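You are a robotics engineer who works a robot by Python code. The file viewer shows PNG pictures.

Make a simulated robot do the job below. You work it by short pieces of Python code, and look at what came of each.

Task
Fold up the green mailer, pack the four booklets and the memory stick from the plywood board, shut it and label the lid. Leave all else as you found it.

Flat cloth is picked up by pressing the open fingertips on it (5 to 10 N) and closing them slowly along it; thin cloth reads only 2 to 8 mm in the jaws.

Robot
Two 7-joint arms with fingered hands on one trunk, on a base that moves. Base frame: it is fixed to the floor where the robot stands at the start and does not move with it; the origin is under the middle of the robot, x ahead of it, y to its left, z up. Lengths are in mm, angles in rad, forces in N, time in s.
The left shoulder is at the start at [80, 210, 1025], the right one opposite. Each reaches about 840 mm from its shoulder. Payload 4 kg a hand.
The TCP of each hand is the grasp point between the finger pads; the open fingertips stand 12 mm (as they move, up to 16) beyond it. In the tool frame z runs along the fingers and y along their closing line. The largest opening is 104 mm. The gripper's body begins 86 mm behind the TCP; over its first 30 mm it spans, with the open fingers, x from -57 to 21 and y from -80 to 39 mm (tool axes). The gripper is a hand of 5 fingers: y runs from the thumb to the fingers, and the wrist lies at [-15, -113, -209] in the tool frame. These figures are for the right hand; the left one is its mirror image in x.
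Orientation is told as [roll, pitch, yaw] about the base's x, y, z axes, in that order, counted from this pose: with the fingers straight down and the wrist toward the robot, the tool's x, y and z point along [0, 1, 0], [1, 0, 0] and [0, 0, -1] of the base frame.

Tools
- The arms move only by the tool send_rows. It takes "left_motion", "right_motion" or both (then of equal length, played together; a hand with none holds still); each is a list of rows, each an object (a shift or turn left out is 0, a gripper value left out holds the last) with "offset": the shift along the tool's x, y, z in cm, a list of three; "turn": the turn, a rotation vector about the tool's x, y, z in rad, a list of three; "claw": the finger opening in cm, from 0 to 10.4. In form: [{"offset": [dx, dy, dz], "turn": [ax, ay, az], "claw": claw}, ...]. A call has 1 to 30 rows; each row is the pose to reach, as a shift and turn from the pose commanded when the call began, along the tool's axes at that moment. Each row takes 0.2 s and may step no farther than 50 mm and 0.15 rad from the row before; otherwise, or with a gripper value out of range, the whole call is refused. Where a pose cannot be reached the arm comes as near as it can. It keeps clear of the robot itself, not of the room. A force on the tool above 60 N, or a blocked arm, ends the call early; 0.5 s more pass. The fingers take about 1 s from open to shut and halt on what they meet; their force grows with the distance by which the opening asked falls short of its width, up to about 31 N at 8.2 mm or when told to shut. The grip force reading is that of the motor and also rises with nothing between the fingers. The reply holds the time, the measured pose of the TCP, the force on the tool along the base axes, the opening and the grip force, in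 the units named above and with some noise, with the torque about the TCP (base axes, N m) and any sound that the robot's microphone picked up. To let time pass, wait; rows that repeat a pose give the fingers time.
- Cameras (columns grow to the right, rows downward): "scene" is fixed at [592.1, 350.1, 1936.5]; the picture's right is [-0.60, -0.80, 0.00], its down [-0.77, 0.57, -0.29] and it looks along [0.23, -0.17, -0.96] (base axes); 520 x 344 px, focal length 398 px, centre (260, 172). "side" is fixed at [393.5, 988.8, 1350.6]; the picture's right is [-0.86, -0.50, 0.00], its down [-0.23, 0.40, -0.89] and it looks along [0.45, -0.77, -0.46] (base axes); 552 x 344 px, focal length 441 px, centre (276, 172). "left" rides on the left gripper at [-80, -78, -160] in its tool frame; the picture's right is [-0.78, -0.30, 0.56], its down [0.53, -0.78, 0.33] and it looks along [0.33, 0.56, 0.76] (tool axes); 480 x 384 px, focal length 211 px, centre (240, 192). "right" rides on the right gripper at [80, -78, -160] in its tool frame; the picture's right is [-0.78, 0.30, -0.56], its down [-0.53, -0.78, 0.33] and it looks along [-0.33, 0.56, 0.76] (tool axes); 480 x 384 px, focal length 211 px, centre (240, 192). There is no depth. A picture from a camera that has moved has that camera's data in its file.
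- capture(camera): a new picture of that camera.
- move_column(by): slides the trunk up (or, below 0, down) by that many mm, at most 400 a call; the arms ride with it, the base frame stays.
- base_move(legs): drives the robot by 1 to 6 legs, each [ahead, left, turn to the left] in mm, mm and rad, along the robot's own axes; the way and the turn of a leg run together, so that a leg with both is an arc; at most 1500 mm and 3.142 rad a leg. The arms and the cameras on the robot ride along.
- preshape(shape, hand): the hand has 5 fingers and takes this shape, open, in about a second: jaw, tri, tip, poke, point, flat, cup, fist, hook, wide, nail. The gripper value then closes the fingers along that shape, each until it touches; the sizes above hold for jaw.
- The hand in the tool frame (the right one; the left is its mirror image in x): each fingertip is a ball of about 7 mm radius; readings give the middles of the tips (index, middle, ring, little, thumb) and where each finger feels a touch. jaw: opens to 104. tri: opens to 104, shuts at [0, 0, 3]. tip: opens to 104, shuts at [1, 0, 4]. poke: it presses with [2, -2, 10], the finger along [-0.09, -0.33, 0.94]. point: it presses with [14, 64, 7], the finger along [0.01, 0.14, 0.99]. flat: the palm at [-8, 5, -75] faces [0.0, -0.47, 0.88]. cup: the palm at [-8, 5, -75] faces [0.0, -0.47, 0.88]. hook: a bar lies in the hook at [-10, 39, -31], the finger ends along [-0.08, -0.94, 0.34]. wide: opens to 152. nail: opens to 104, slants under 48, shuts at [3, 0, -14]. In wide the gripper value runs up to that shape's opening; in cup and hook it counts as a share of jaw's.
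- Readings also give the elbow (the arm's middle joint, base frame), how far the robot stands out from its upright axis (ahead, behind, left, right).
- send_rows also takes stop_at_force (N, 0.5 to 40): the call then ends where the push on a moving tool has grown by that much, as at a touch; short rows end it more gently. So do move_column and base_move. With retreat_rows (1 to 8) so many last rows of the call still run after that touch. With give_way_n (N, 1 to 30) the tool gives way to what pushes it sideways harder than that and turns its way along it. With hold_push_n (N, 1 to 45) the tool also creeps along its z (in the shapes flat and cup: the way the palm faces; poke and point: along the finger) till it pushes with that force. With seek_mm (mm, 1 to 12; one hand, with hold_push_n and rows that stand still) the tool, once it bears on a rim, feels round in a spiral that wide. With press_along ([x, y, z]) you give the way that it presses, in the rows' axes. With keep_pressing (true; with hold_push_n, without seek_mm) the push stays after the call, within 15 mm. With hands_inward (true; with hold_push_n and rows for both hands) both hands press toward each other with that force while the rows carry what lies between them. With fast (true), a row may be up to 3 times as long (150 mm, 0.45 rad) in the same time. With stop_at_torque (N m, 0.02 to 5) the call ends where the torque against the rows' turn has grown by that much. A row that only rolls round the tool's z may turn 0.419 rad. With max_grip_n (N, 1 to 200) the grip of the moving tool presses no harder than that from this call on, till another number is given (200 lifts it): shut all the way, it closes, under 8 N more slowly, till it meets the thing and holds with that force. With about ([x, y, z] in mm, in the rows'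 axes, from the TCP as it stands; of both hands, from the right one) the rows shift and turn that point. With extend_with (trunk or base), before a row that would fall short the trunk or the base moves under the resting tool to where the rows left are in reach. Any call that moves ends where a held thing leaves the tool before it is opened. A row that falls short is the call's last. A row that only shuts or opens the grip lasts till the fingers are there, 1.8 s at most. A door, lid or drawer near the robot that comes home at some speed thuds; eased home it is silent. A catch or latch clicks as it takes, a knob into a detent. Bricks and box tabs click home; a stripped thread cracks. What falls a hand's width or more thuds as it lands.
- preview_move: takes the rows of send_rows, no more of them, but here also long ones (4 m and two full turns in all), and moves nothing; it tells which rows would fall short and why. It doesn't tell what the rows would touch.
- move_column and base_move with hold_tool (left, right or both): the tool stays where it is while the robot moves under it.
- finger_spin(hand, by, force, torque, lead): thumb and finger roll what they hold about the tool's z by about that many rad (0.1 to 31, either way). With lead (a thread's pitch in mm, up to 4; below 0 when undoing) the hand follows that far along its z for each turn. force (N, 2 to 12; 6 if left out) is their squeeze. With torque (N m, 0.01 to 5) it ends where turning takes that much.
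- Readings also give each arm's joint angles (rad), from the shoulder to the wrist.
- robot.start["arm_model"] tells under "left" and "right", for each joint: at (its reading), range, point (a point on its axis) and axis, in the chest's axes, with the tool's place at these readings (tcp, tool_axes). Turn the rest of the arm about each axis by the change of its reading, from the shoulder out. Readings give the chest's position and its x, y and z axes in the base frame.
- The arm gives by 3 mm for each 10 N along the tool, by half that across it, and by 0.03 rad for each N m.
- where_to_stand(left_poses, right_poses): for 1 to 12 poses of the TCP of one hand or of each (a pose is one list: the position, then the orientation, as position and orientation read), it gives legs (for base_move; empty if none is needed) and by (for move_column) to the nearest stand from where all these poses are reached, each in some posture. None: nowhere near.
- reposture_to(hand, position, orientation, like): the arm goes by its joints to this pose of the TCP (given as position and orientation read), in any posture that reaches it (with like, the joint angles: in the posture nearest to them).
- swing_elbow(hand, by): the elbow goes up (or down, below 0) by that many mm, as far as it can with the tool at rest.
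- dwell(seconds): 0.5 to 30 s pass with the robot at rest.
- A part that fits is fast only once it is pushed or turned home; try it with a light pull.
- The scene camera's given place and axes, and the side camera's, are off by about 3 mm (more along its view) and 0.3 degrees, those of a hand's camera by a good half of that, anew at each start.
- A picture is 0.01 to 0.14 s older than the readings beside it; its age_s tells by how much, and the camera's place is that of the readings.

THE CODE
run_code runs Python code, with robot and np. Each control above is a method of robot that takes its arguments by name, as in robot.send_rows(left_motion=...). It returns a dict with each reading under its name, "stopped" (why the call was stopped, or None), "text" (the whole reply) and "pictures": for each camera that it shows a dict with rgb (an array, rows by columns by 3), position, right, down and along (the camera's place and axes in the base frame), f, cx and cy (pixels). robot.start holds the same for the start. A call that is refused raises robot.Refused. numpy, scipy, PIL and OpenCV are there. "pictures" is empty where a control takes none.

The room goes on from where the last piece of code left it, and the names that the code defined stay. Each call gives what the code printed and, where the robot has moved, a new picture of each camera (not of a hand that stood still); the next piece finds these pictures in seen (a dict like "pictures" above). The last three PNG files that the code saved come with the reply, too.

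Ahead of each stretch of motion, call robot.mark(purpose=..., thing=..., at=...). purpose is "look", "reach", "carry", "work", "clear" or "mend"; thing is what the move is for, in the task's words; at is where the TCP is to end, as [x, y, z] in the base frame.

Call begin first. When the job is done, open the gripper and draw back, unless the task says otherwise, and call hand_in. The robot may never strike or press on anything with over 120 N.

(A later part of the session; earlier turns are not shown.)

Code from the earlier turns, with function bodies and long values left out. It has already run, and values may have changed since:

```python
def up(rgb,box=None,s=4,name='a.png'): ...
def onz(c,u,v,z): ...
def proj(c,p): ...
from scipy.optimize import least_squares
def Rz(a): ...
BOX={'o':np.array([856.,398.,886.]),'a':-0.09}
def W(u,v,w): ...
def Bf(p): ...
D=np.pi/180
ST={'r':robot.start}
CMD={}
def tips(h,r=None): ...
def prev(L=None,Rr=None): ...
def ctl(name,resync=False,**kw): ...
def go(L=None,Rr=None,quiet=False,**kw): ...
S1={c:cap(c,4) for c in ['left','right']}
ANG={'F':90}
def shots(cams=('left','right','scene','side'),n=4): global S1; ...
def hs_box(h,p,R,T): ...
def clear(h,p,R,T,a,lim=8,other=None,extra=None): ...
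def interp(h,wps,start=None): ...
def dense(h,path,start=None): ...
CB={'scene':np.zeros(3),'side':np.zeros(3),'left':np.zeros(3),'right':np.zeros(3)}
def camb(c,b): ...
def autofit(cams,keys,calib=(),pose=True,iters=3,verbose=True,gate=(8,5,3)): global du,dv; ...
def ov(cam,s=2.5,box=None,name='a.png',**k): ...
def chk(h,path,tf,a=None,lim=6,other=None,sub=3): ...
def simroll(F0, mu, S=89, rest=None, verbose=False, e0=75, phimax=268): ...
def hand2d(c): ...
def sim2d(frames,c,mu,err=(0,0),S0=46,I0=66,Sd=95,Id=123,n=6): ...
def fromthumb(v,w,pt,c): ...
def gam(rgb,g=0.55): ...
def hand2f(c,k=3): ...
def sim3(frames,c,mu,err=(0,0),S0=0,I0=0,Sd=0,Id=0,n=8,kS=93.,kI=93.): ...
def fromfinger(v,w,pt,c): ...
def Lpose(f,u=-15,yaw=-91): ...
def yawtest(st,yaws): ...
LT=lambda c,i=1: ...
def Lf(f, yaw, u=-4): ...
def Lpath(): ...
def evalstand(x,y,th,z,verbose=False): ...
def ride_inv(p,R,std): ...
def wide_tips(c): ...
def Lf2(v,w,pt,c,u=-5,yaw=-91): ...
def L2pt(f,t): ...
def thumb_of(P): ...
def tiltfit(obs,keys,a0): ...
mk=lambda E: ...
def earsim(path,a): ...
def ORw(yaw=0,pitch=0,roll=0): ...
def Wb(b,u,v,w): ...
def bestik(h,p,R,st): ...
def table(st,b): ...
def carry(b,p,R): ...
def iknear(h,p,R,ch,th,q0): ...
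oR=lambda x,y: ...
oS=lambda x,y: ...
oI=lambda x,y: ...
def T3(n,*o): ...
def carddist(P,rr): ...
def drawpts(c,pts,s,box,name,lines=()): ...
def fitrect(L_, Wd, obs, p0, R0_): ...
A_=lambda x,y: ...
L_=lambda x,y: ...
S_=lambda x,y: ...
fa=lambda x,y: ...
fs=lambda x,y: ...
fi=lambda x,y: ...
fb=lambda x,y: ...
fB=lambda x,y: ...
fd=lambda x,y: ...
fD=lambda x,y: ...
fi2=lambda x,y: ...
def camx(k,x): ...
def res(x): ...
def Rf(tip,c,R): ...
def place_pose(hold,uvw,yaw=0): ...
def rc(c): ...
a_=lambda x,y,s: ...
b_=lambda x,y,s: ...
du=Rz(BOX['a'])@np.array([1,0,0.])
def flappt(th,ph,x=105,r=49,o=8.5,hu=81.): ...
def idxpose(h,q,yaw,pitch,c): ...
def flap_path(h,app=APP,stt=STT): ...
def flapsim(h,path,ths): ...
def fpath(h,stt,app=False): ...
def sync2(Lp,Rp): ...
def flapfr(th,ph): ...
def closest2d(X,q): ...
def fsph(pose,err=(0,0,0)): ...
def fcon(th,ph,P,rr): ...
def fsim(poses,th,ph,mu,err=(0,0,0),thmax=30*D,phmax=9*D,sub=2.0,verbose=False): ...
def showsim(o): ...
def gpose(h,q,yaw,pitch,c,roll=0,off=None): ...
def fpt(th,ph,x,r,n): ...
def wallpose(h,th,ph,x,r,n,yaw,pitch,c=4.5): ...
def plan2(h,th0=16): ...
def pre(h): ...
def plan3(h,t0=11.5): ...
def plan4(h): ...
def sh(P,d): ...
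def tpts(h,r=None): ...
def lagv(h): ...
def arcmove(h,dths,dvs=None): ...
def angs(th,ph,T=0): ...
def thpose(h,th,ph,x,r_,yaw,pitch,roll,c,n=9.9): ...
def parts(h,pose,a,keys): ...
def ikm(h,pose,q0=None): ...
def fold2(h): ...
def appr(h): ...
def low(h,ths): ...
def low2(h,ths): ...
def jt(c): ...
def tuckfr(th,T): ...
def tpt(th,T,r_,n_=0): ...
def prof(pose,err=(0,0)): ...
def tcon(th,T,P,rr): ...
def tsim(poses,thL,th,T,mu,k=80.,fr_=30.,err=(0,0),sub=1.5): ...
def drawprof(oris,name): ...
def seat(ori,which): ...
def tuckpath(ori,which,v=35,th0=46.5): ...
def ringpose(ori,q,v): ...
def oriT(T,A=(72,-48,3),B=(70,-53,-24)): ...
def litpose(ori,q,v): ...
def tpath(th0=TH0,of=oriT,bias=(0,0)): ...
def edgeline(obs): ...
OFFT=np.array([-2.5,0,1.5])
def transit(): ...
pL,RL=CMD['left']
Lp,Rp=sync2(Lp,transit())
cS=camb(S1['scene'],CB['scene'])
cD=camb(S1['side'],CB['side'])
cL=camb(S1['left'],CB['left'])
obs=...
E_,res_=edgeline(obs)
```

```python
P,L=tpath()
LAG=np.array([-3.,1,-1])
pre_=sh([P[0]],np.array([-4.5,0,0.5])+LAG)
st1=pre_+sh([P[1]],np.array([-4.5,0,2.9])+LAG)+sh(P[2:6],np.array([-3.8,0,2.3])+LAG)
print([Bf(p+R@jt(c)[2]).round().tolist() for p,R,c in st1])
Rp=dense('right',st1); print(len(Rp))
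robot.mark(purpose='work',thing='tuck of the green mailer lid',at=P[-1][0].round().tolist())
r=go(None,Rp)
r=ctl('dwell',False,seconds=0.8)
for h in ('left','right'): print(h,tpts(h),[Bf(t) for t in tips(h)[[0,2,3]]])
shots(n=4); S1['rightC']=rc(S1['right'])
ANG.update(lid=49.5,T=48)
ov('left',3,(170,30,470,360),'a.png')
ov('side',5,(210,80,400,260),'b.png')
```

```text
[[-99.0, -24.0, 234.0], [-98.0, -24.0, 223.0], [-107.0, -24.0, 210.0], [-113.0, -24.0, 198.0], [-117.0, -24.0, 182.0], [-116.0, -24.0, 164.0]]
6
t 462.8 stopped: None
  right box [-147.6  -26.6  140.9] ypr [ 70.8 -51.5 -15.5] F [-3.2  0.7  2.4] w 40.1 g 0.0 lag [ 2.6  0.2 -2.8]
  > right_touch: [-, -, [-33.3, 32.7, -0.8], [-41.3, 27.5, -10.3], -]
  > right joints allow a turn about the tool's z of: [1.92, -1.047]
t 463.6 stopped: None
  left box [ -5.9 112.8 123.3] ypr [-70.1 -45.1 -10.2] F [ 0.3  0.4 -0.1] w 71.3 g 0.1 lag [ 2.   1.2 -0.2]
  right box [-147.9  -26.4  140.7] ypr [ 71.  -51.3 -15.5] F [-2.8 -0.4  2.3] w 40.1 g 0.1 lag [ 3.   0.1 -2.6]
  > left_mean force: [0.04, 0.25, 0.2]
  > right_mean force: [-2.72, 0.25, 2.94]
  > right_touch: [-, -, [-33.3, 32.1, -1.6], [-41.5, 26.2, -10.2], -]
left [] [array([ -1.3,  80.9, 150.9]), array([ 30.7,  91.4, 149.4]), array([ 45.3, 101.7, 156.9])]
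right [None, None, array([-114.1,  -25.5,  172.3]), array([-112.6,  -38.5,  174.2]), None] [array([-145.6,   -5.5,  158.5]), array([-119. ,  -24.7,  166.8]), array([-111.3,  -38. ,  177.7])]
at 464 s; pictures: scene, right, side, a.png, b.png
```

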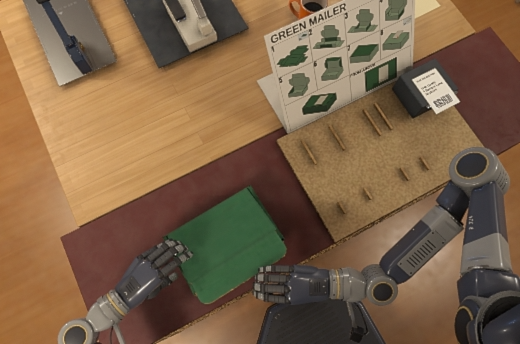

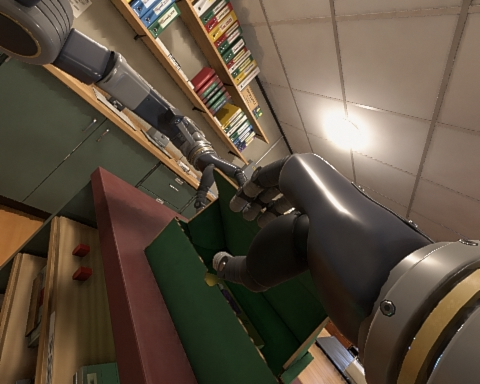

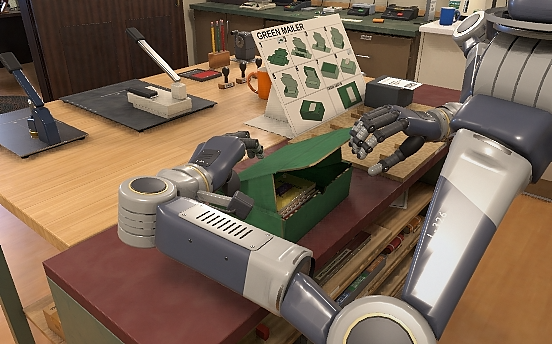

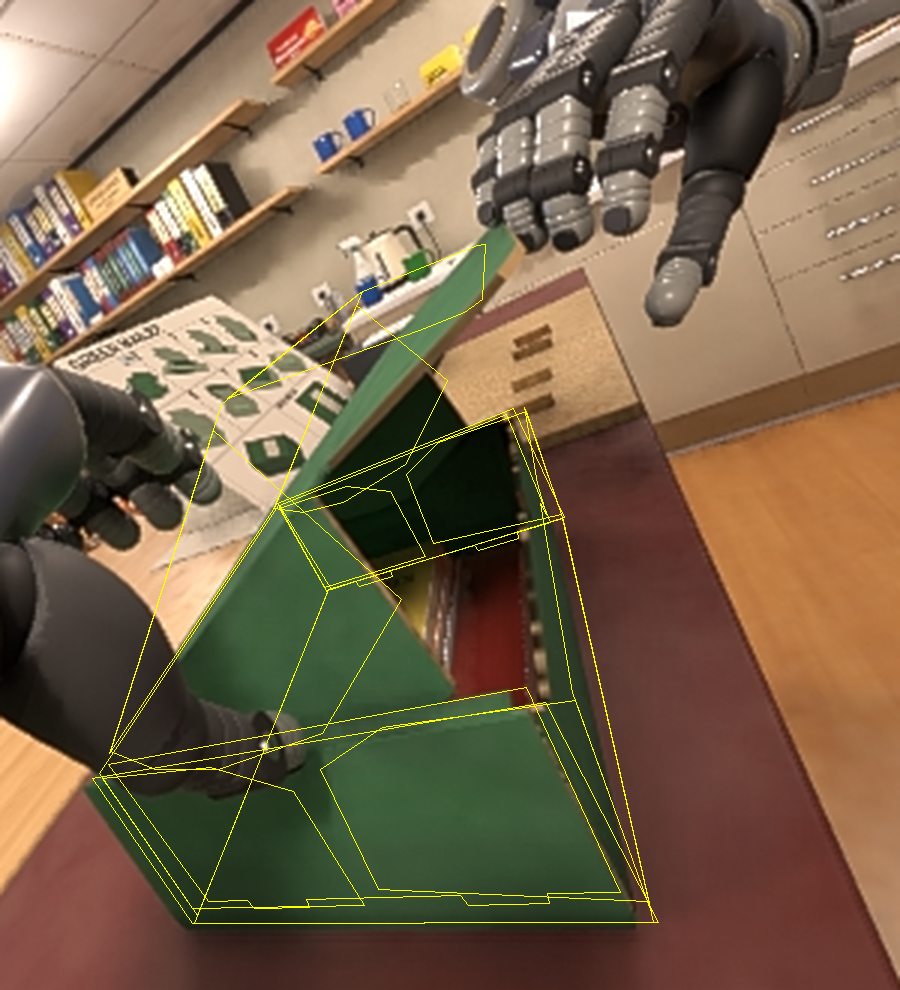

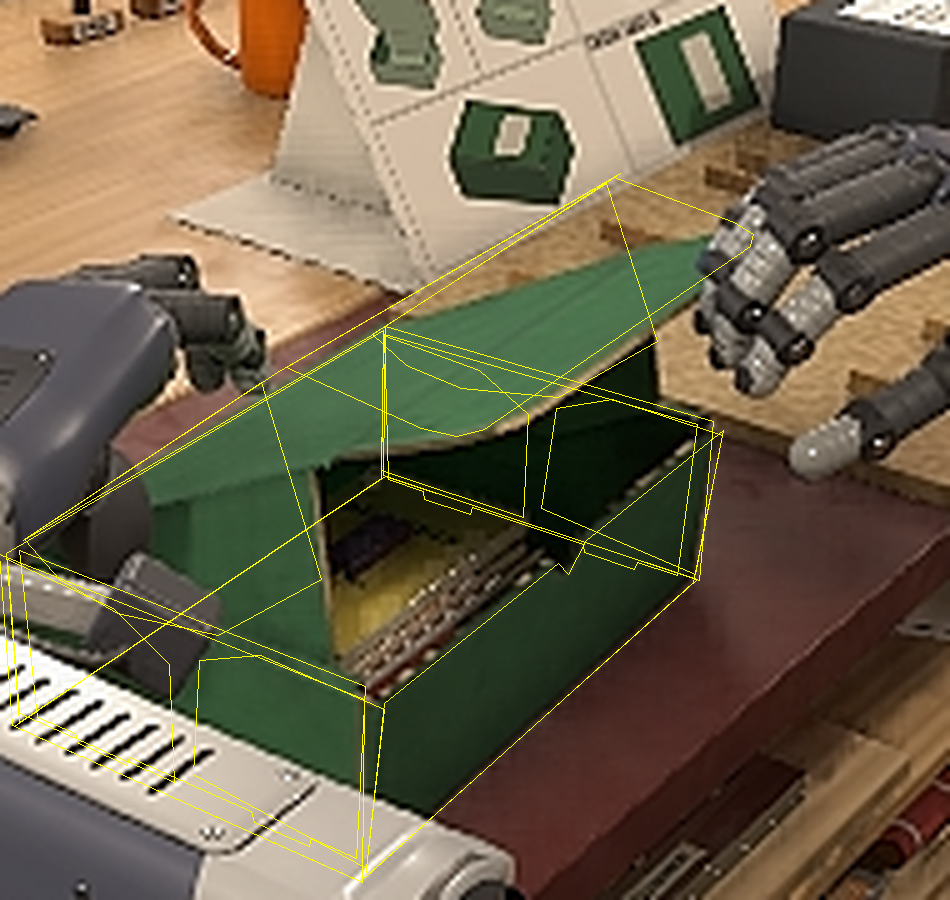

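```python
BOX['o']=BOX['o']+6*du
ANG.update(lid=62,T=9,fL=87,fR=87,B=91)
autofit(['scene','side','left','rightC'],['lid','T'],(),pose=True,gate=(6,4,2))
ov('left',3,(170,30,470,360),'a.png')
ov('side',5,(210,80,400,260),'b.png')
ov('scene',6,(140,175,310,315),'c.png')
print(tpts('right'))
```

```text
[754.4 343.6 881. ] -0.0942 {'lid': 61.1, 'T': 4.4} {'scene': 121, 'side': 164, 'left': 220, 'rightC': 105} med 0.82 {}
[None, None, array([-119.6,  -25.9,  172.3]), array([-118.2,  -39. ,  174.2]), None]
at 464 s; pictures: a.png, b.png, c.png
```

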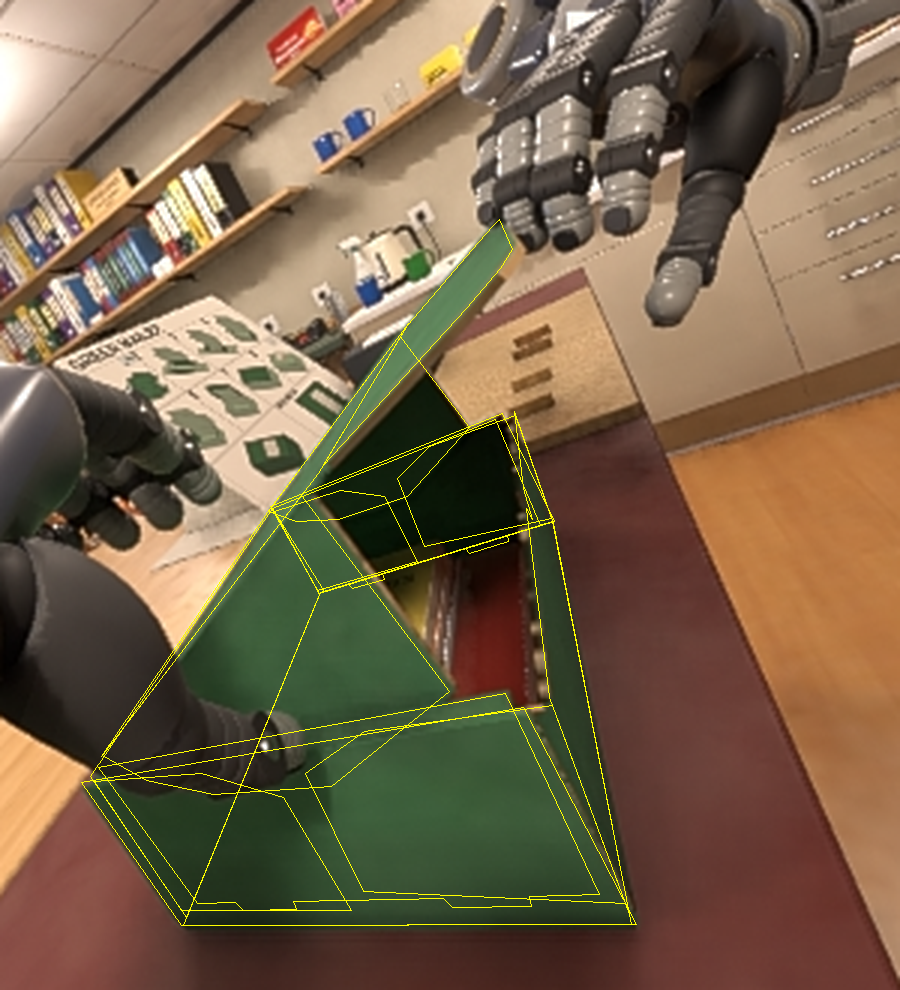

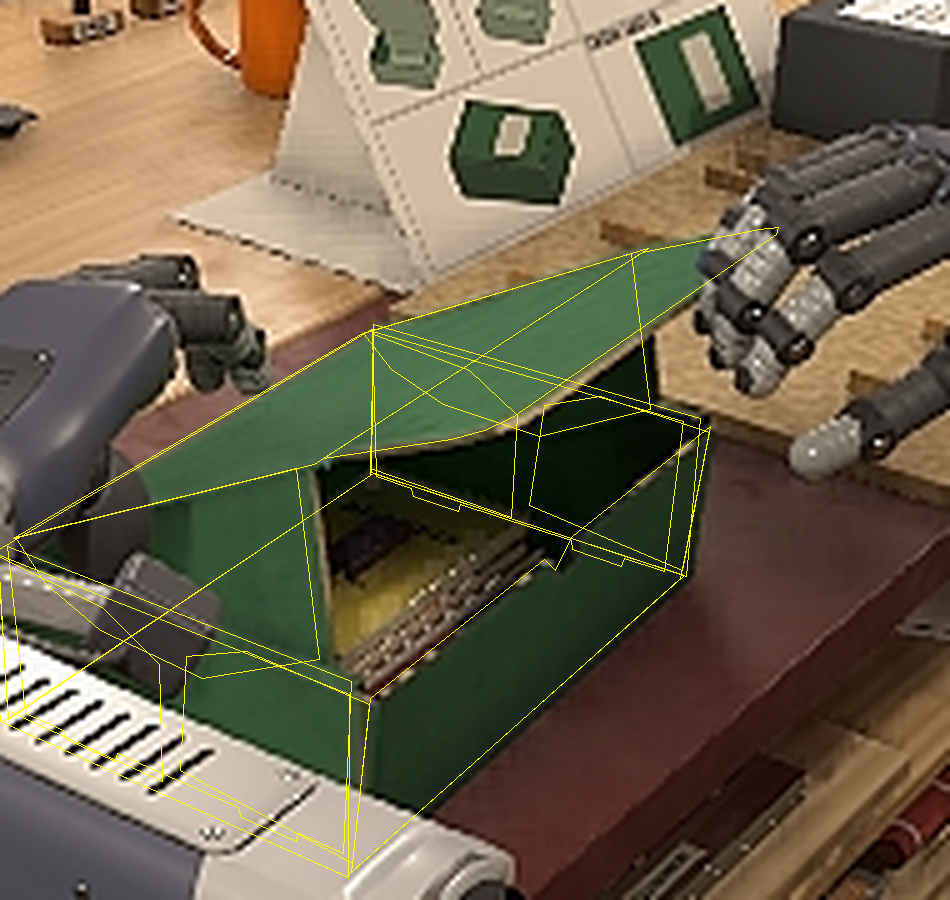

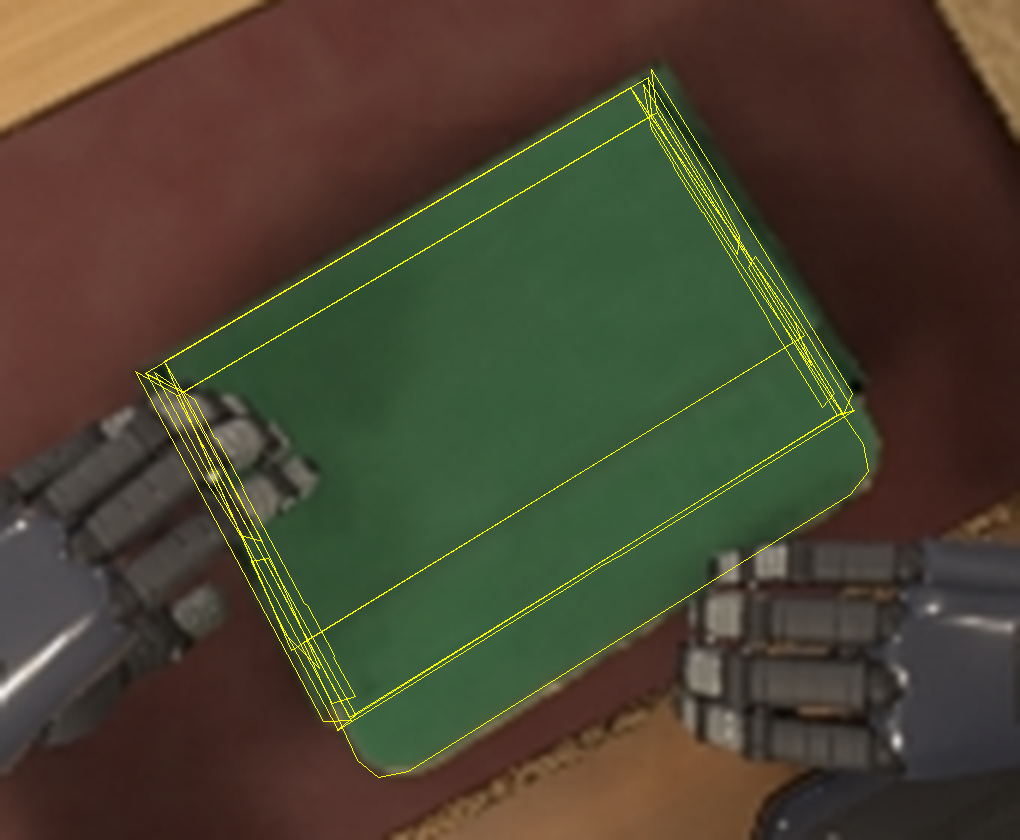

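```python
r=ST['r']; chest=np.array(r['chest position']); head=r['robot x, y, heading'][2]
Q0={h:np.array(r[h+'_joint angles']) for h in ('left','right')}
for yaw,pitch,roll,c in [(90,-15,22,3),(85,-25,25,3),(80,-25,30,2),(95,-40,10,3),(90,-35,20,2),(75,-20,30,1),(65,-15,25,0.5),(60,-10,25,0.5)]:
    P=gpose('left',(89,10,62),yaw,pitch,c,roll)
    print((yaw,pitch,roll,c),ikm('left',P),clear('left',P[0],P[1],jt(c),ANG,7),Bf(P[0]+P[1]@(jt(c)[4]*[-1,1,1])).round())
```

```text
(90, -15, 22, 3) (0.1, 0.14) {'idx3/B': 3, 'idx3/lid': 7} [95. 53. 49.]
(85, -25, 25, 3) (1.5, 0.0) {'idx3/B': 3, 'th3/B': 4, 'th2/B': 5} [91. 50. 42.]
(80, -25, 30, 2) (2.1, 0.0) {'th3/B': 2, 'idx3/B': 3, 'th2/B': 3} [89. 41. 45.]
(95, -40, 10, 3) (4.6, 0.0) {'idx3/B': 3, 'idx3/lid': 5, 'idx2/B': 6, 'idx2/lid': 6} [98. 43. 33.]
(90, -35, 20, 2) (9.0, 0.0) {'idx3/B': 3, 'idx3/lid': 6} [95. 38. 41.]
(75, -20, 30, 1) (0.0, 0.34) {'th3/B': 1, 'th2/B': 1, 'idx3/B': 3, 'th2/lid': 5} [89. 33. 52.]
(65, -15, 25, 0.5) (0.0, 0.66) {'th2/B': -6, 'th3/B': -5, 'th2/lid': -5, 'th3/lid': -2, 'idx3/B': 3, 'th1/lid': 5, 'th1/B': 6} [86. 30. 55.]
(60, -10, 25, 0.5) (0.0, 0.74) {'th3/B': -8, 'th2/B': -8, 'th2/lid': -8, 'th3/lid': -6, 'idx3/B': 3, 'th1/lid': 7} [84. 30. 57.]
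at 464 s; pictures: none, as the robot has not moved
```

```python
for yaw,pitch,roll,c in [(82,-12,22,2),(80,-10,20,2),(85,-12,18,2),(82,-18,22,2)]:
    P=gpose('left',(89,10,62),yaw,pitch,c,roll)
    print((yaw,pitch,roll,c),ikm('left',P),clear('left',P[0],P[1],jt(c),ANG,7),Bf(P[0]+P[1]@(jt(c)[4]*[-1,1,1])).round())
BR=(83,-14,21,2.0)
def bpose(q,s=1): 
    o=np.array((70,-45,10,7.))*(1-s)+np.array(BR)*s; return gpose('left',q,o[0],o[1],o[3],o[2])
brace=[bpose((28,80,150),.2),bpose((62,66,135),.45),bpose((90,45,112),.7),bpose((101,22,82),.92),bpose((97,8,63)),bpose((90.5,5,61))]
print(chk('left',brace,jt,ANG,10)); Lp=dense('left',brace); print(len(Lp)); _=prev(Lp,None)
```

```text
(82, -12, 22, 2) (0.0, 0.4) {'idx3/B': 3, 'th3/B': 3, 'th2/B': 3, 'th2/lid': 4, 'th3/lid': 5} [90. 44. 54.]
(80, -10, 20, 2) (0.0, 0.48) {'th2/B': 0, 'th3/B': 1, 'th2/lid': 1, 'th3/lid': 2, 'idx3/B': 3} [89. 44. 55.]
(85, -12, 18, 2) (0.0, 0.43) {'idx3/B': 3, 'th2/B': 4, 'th3/B': 5, 'th2/lid': 5, 'th3/lid': 6, 'idx3/lid': 7} [92. 44. 54.]
(82, -18, 22, 2) (0.0, 0.38) {'th2/B': 2, 'idx3/B': 3, 'th3/B': 3, 'th2/lid': 6} [90. 43. 50.]
{'idx3/B': (4, 5), 'th3/lid': (5, 1), 'th3/fL': (5, 1), 'th3/B': (5, 5), 'th2/B': (5, 5), 'th2/lid': (7, 5), 'idx3/lid': (9, 5), 'idx2/B': (10, 5), 'idx2/lid': (10, 5)}
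8
every row is in reach
left fingertips at the last pose, as now bent (base frame): [[846.0, 314.0, 948.0], [862.0, 313.0, 942.0], [879.0, 313.0, 940.0], [897.0, 314.0, 946.0], [849.0, 396.0, 926.0]]
at 464 s; pictures: scene, side
```

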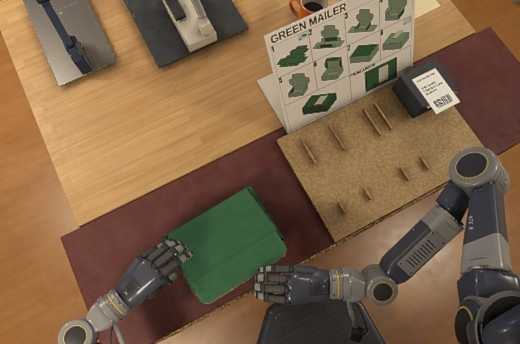

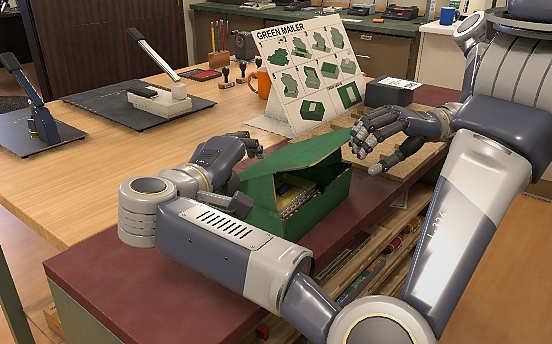

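```python
brace=[bpose((28,84,155),.2),bpose((63,71,141),.45),bpose((92,48,116),.7),bpose((102,22,84),.92),bpose((95,6,62))]
Lp=dense('left',brace)
robot.mark(purpose='reach',thing='back wall of the green mailer, to brace it',at=bpose((86,5,61))[0].round().tolist())
r=go(Lp,None)
print([Bf(t) for t in tips('left')])
r=go(interp('left',[(*bpose((81,5,61)),3)]),None,stop_at_force=1.5)
print(tpts('left'),[Bf(t) for t in tips('left')[[0,4]]])
```

```text
t 465.5 stopped: None
  left box [98.1 21.4 62.8] ypr [-83.2 -13.8 -21.3] F [-0.7  0.4  0.3] w 24.3 g 5.7 lag [ 1.7  2.1 -3.5]
  > right_touch: [-, -, [-32.3, 35.6, 3.4], [-42.6, 27.4, -8.8], -]
  > left joints allow a turn about the tool's z of: [0.175, -3.316]
[array([93.1,  3.4, 66.3]), array([110. ,   3. ,  60.7]), array([126.7,   3.8,  57.9]), array([145.1,   6.6,  63.6]), array([95.3, 35.9, 57.2])]
t 466.5 stopped: stopped in row 3 (left hand): the force on the tool changed by as much as was asked; the commanded pose now lies on the row's line, as far along as the tool got
  left box [94.6 21.2 61. ] ypr [-83.1 -13.8 -21.1] F [ 1.6  0.3 -0.6] w 20.7 g 0.0 lag [-0.5 -0.1  0.2]
  > left_touch: [[-11.4, 17.2, 11.0], -, -, -, -]
  > right_touch: [-, -, [-31.6, 34.0, 3.6], [-43.2, 26.3, -9.2], -]
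  > left joints allow a turn about the tool's z of: [0.175, -3.316]
  > stopped in row 3 (left hand): the force on the tool changed by as much as was asked; the commanded pose now lies on the row's line, as far along as the tool got
[array([82.3,  1.4, 59.1]), None, None, None, None] [array([89.5,  3.6, 63.6]), array([91. , 37.7, 54.3])]
at 467 s; pictures: scene, left, side
```

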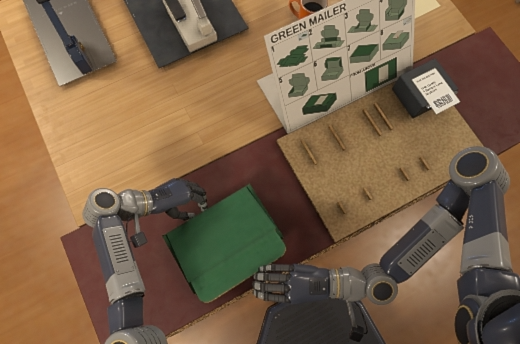

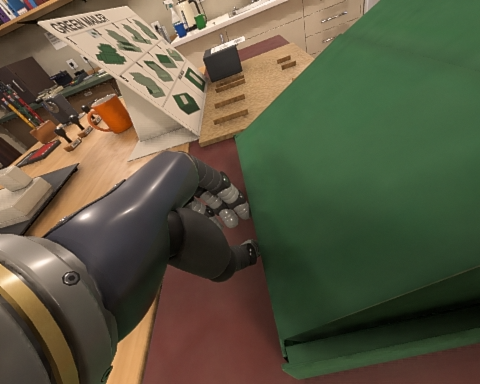

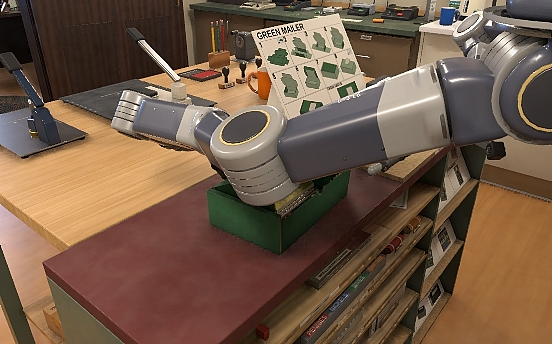

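```python
r=ctl('dwell',False,seconds=0.6)
shots(n=4); S1['rightC']=rc(S1['right'])
print(tpts('right'),[Bf(t) for t in tips('right')[[1,2,3]]],Bf(CMD['right'][0]),tpts('left'))
ov('scene',6,(140,175,310,315),'a.png')
ov('rightC',3,(100,130,380,384),'b.png')
up(gam(S1['right']['rgb'],0.6),(200,150,310,250),9,'c.png')
```

```text
t 467.1 stopped: None
  left box [94.4 21.  61. ] ypr [-83.1 -13.8 -21.1] F [ 0.5 -0.2 -0.3] w 21.3 g 0.0 lag [-0.2  0.   0.2]
  right box [-152.2  -25.1  140.1] ypr [ 70.5 -51.5 -15.1] F [-1.9  0.5  3.1] w 40.0 g 0.0 lag [ 1.7 -1.7 -2. ]
  > left_mean force: [0.65, -0.23, -0.14]
  > left_touch: [[-10.9, 17.2, 7.5], -, -, -, -]
  > right_mean force: [-1.65, 0.68, 2.37]
  > right_touch: [-, -, -, [-43.2, 25.1, -8.9], -]
[None, None, None, array([-115. ,  -38.1,  172.1]), None] [array([-134.6,  -12.6,  161.3]), array([-123.5,  -22.1,  166.1]), array([-117.2,  -37.1,  177. ])] [-150.5  -26.7  138.1] [array([83.7,  2.2, 62.1]), None, None, None, None]
at 467 s; pictures: scene, side, a.png, b.png, c.png
```

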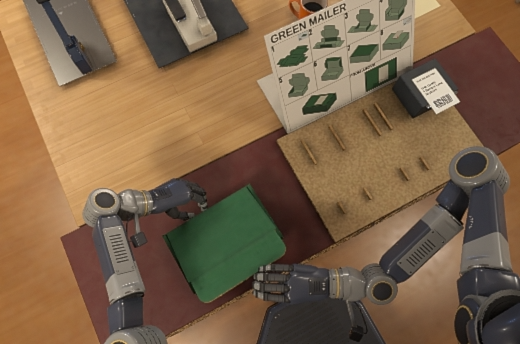

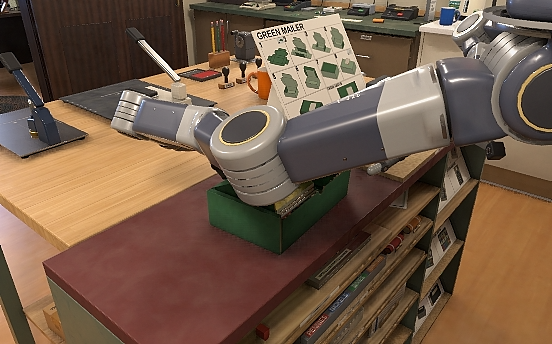

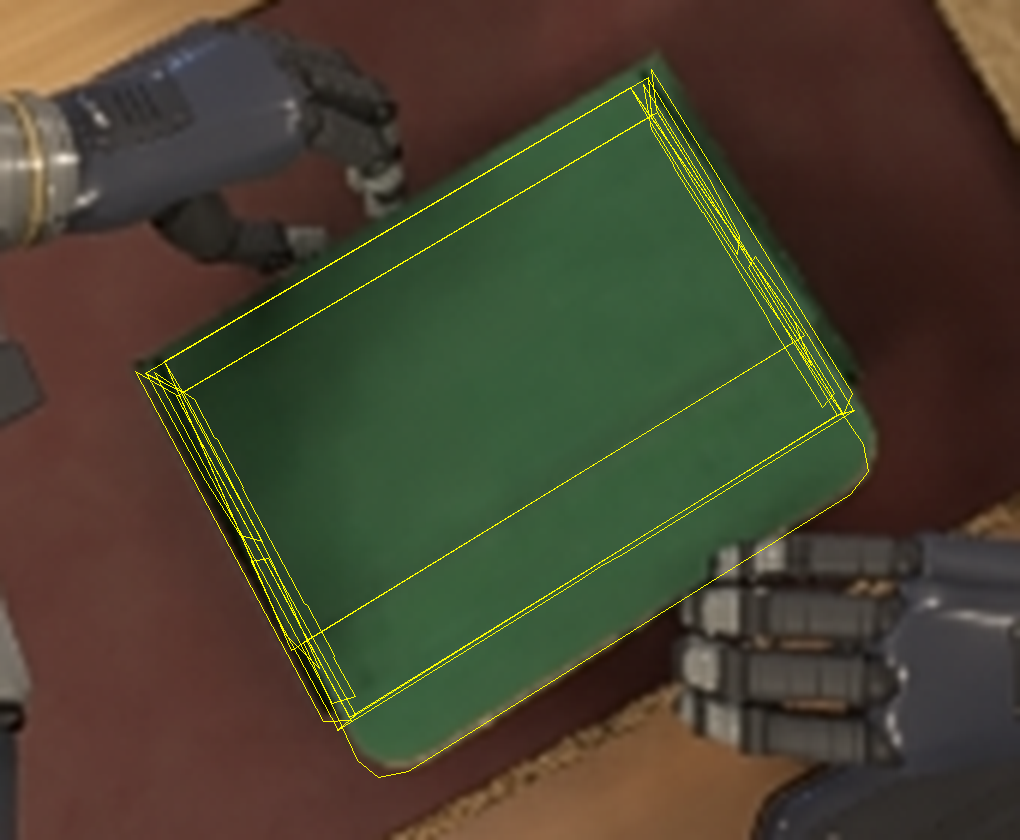

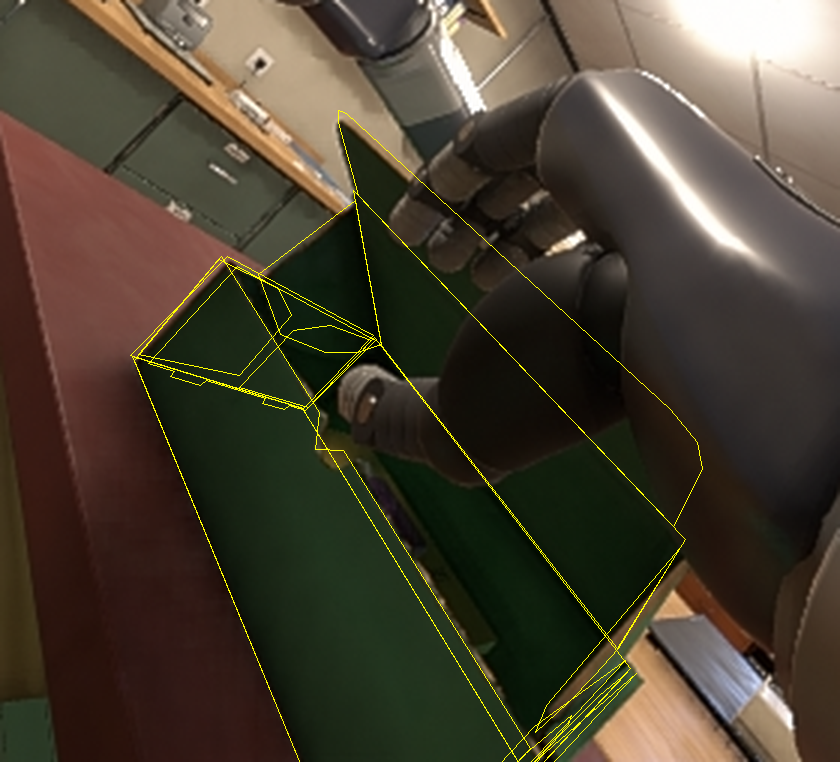

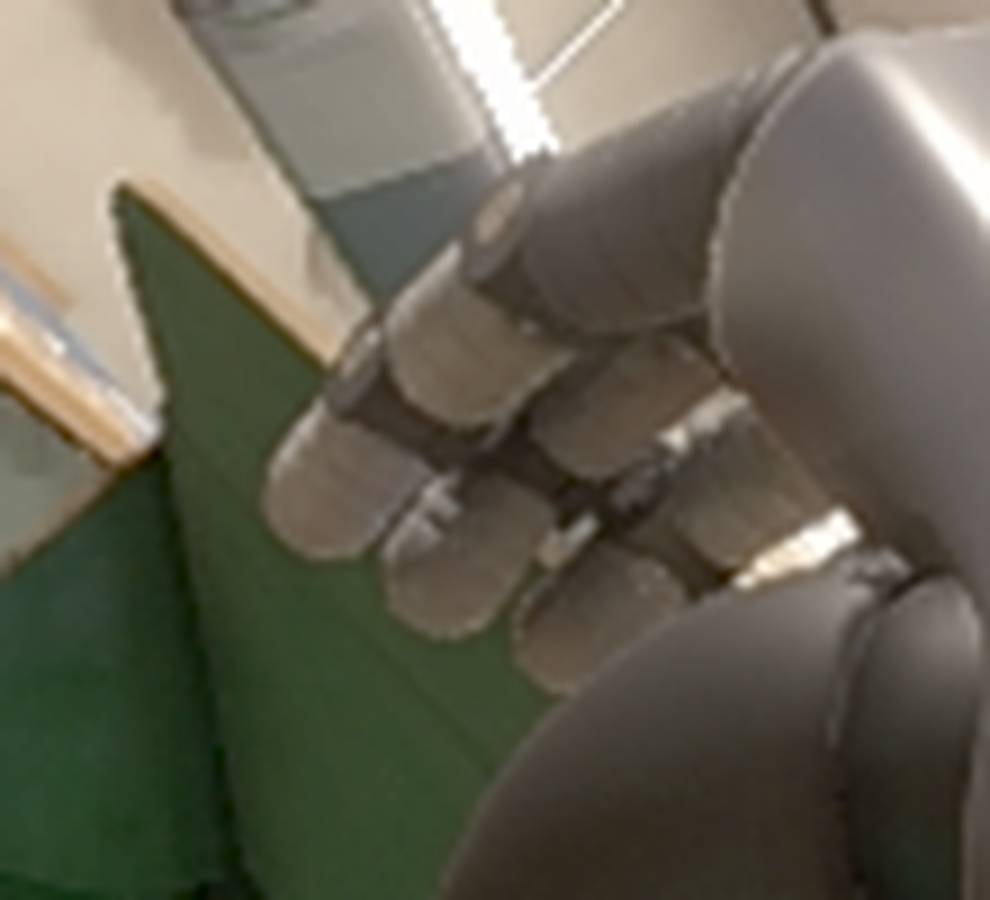

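```python
BOX['o']=BOX['o']+3.5*du
autofit(['scene','left','rightC'],['lid','T'],(),pose=True,gate=(3,2,2))
print(tpts('left'),tpts('right'))
def seatR(T):
    return seat(oriT(T),2)[0]+np.array([-1.7,2.5])
def epose(q,T,lag=(1.5,-1.5,-1.5)):
    o=oriT(T); return sh([ringpose(o,np.array(q)-seatR(T),22)],lag)[0]
e0=tpts('right')[3][[0,2]]+[-0.5,-1]; print(e0)
path=[epose(e0+[3,-2.5],50),epose(e0+[6.5,-6.5],53),epose(e0+[10.5,-12],57)]
print([Bf(p[0]) for p in path],Bf(CMD['right'][0]))
```

```text
[759.4 342.4 881. ] -0.087 {'lid': 62.3, 'T': 2.7} {'scene': 141, 'left': 138, 'rightC': 93} med 0.73 {}
[array([78.6,  2.4, 62.1]), None, None, None, None] [None, None, None, array([-120.4,  -36.4,  172.1]), None]
[-120.9  171.1]
[array([-151.1,  -25.7,  135.9]), array([-147.2,  -25.2,  131.4]), array([-142.6,  -24.5,  125.2])] [-155.8  -24.8  138.1]
at 467 s; pictures: none, as the robot has not moved
```

```python
Rp=dense('right',path)
robot.mark(purpose='work',thing='tuck of the green mailer lid',at=Rp[-1][0].round().tolist())
r=go(None,Rp,stop_at_force=18)
r=ctl('dwell',False,seconds=0.6)
shots(n=4); S1['rightC']=rc(S1['right'])
print(tpts('right'),[Bf(t) for t in tips('right')[[1,2,3]]],tpts('left'))
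ANG.update(lid=55,T=38)
ov('scene',6,(140,175,310,315),'a.png')
ov('rightC',3,(100,130,380,384),'b.png')
```

```text
t 468.4 stopped: None
  right box [-149.3  -24.2  131.6] ypr [ 72.3 -52.4 -20.1] F [-12.8  -0.5   7. ] w 40.0 g 0.0 lag [ 6.7 -0.3 -6.4]
  > left_touch: [[-9.1, 17.0, 10.7], -, -, -, [-7.6, -19.0, 4.7]]
  > right_touch: [-, -, [-32.1, 34.0, -4.5], [-42.7, 28.1, -10.8], -]
  > right joints allow a turn about the tool's z of: [1.92, -1.222]
t 469.0 stopped: None
  left box [91.6 22.4 59.7] ypr [-82.8 -14.  -20.9] F [ 8.9  0.6 -0.6] w 21.3 g 0.1 lag [-2.4 -1.2  1.5]
  right box [-149.3  -24.2  131.7] ypr [ 72.4 -52.4 -20.3] F [-11.8  -0.7   6.8] w 40.0 g 0.0 lag [ 6.7 -0.3 -6.5]
  > left_mean force: [8.05, -0.23, -0.56]
  > left_touch: [[-8.8, 17.0, 10.3], -, -, -, -]
  > right_mean force: [-12.59, -0.05, 7.27]
  > right_touch: [-, -, [-32.5, 33.4, -3.7], [-43.2, 28.8, -11.0], -]
[None, None, array([-118.9,  -24.8,  167.2]), array([-115.1,  -37.7,  170. ]), None] [array([-132.6,  -12.3,  153.9]), array([-122.7,  -24. ,  158.8]), array([-113.7,  -37.8,  174.2])] [array([82.1,  3. , 57.5]), None, None, None, None]
at 469 s; pictures: scene, right, side, a.png, b.png
```

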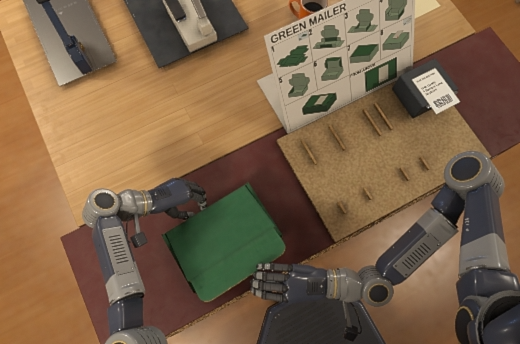

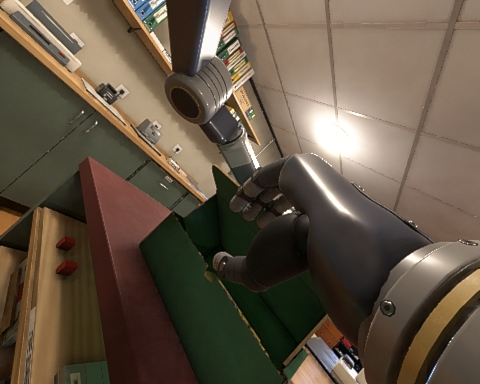

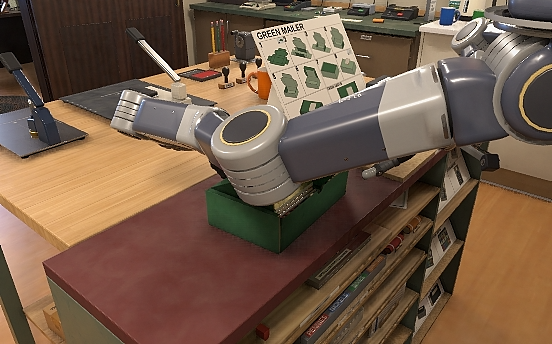

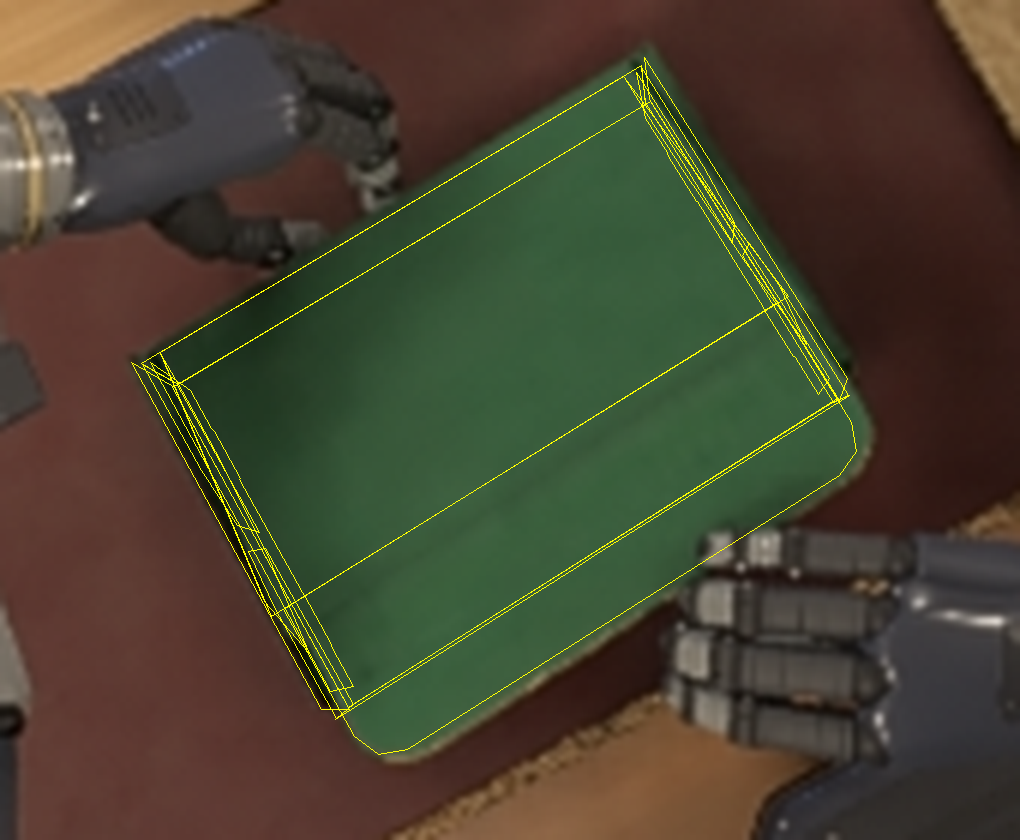

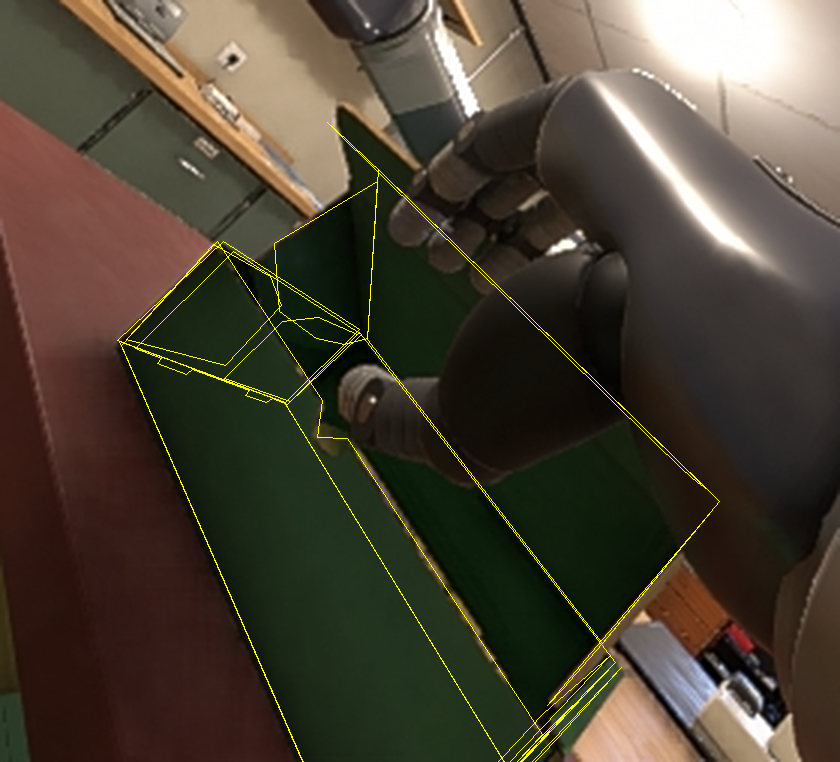

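```python
ANG.update(lid=62.5,T=5)
cS=camb(S1['scene'],CB['scene'])
for px in [(400,828),(640,700),(960,522)]:
    uv=np.array(px)/6+(140,175); print('counter edge',Bf(onz(cS,*uv,881)))
r=ST['r']; chest=np.array(r['chest position']); head=r['robot x, y, heading'][2]
Q0={h:np.array(r[h+'_joint angles']) for h in ('left','right')}; print(Q0['right'],r['right_elbow'],chest)
HG=np.array([79.,76.])
pol=lambda R_,a:HG+R_*np.array([-np.sin(a*D),np.cos(a*D)])
e_cmd=e0+[10.5,-12]; print(np.linalg.norm(e_cmd-HG),np.degrees(np.arctan2(-(e_cmd-HG)[0],(e_cmd-HG)[1])))
down=[epose(pol(R_,a),T_) for R_,a,T_ in [(209.5,69,58),(211,74,60),(211.5,80,62),(211.5,86,64),(211,91,66),(208.5,94.5,68),(204,97.5,70)]]
lift=[epose(pol(R_,a),70) for R_,a in [(200,91),(196,85),(184,80),(167,77)]]
P=down[-1]; names,Pb,rr=hs_box('right',P[0],P[1],jt(4))
for n in ['idx3','mid3','ring3','lit3','th3','th2','th1','palm','wrist','cam']:
    k=names==n; i=np.argmin(Pb[k,2]-rr[k]); print(n,Pb[k][i].round(),rr[k][i].round(),'max u',(Pb[k,0]+rr[k]).max().round())
_=prev(None,dense('right',down+lift))
```

```text
counter edge [-132.5  128.3    0. ]
counter edge [-141.5   16.5    0. ]
counter edge [-151.3 -139.5    0. ]
[ 0.6  1.2 -2.4  2.2  2.   0.9 -1.3] [514.9, -134.5, 1141.9] [ 273.   292.5 1226.9]
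206.79969626113123 66.3114789551707
idx3 [-150.   -2.   31.] 7.0 max u -143.0
mid3 [-137.  -12.   35.] 7.0 max u -130.0
ring3 [-127.  -23.   42.] 7.0 max u -120.0
lit3 [-123.  -38.   53.] 7.0 max u -116.0
th3 [-175.  -52.  -11.] 9.0 max u -149.0
th2 [-175.  -52.  -11.] 10.0 max u -166.0
th1 [-196.  -69.    1.] 13.0 max u -183.0
palm [-249. -127.   39.] 17.0 max u -164.0
wrist [-298. -210.   41.] 48.0 max u -217.0
cam [-345. -114.   17.] 25.0 max u -282.0
every row is in reach
right fingertips at the last pose, as now bent (base frame): [[648.0, 351.0, 979.0], [659.0, 339.0, 983.0], [668.0, 326.0, 988.0], [673.0, 311.0, 1004.0], [637.0, 316.0, 937.0]]
at 469 s; pictures: scene, side
```

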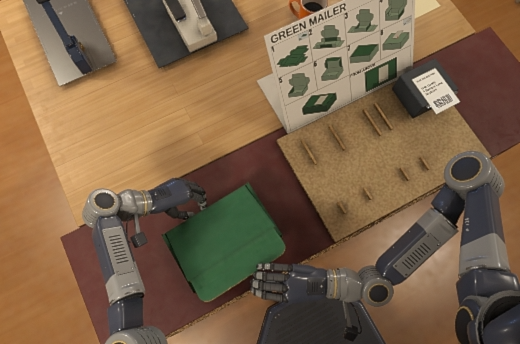

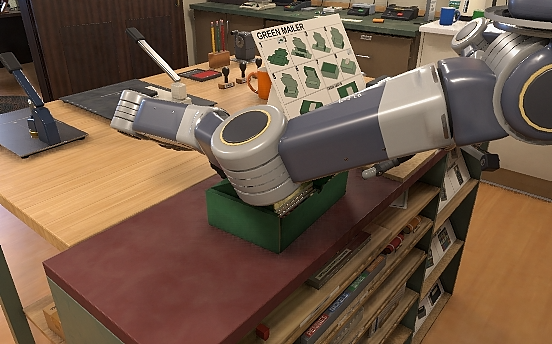

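```python
def epose2(q,ori,lag=(1.5,-1.5,-1.5)):
    return sh([ringpose(ori,np.array(q)-seat(ori,2)[0]-np.array([-1.7,2.5]),22)],lag)[0]
O2=(70,-51.5,-20,4.0)
down=[epose2(pol(R_,a),O2) for R_,a in [(209.5,69),(211,74),(211.5,80),(211.5,86),(211,90.5)]]
robot.mark(purpose='mend',thing='tuck of the green mailer lid: crease it over the front wall',at=epose2(pol(205,97),O2)[0].round().tolist())
r=go(None,dense('right',down),stop_at_force=12)
print(tpts('right'),tpts('left'))
Fb=np.array(r['right_wrist_force'])@Rz(BOX['a']); print(Fb)
shots(('scene','right'),n=3); S1['rightC']=rc(S1['right'])
ANG.update(lid=86,T=6)
ov('scene',6,(140,175,310,315),'a.png')
ov('rightC',2,None,'b.png')
```

```text
t 473.1 stopped: None
  right box [-170.8  -21.9   45.3] ypr [ 71.4 -51.5 -20.8] F [-12.1  -1.1   1.1] w 40.0 g 0.1 lag [ 7.  -2.3 -5.7]
  > left_touch: [[-10.0, 17.5, 11.7], -, -, -, -]
  > right_touch: [-, -, [-32.4, 32.6, -1.5], [-40.0, 27.1, -10.5], -]
  > right joints allow a turn about the tool's z of: [4.538, -1.745]
[None, None, array([-139.4,  -21.7,   78.8]), array([-139.5,  -34.4,   81.5]), None] [array([81.9,  2.7, 56.5]), None, None, None, None]
[-12.1  -1.1   1.1]
at 473 s; pictures: scene, right, side, a.png, b.png
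```

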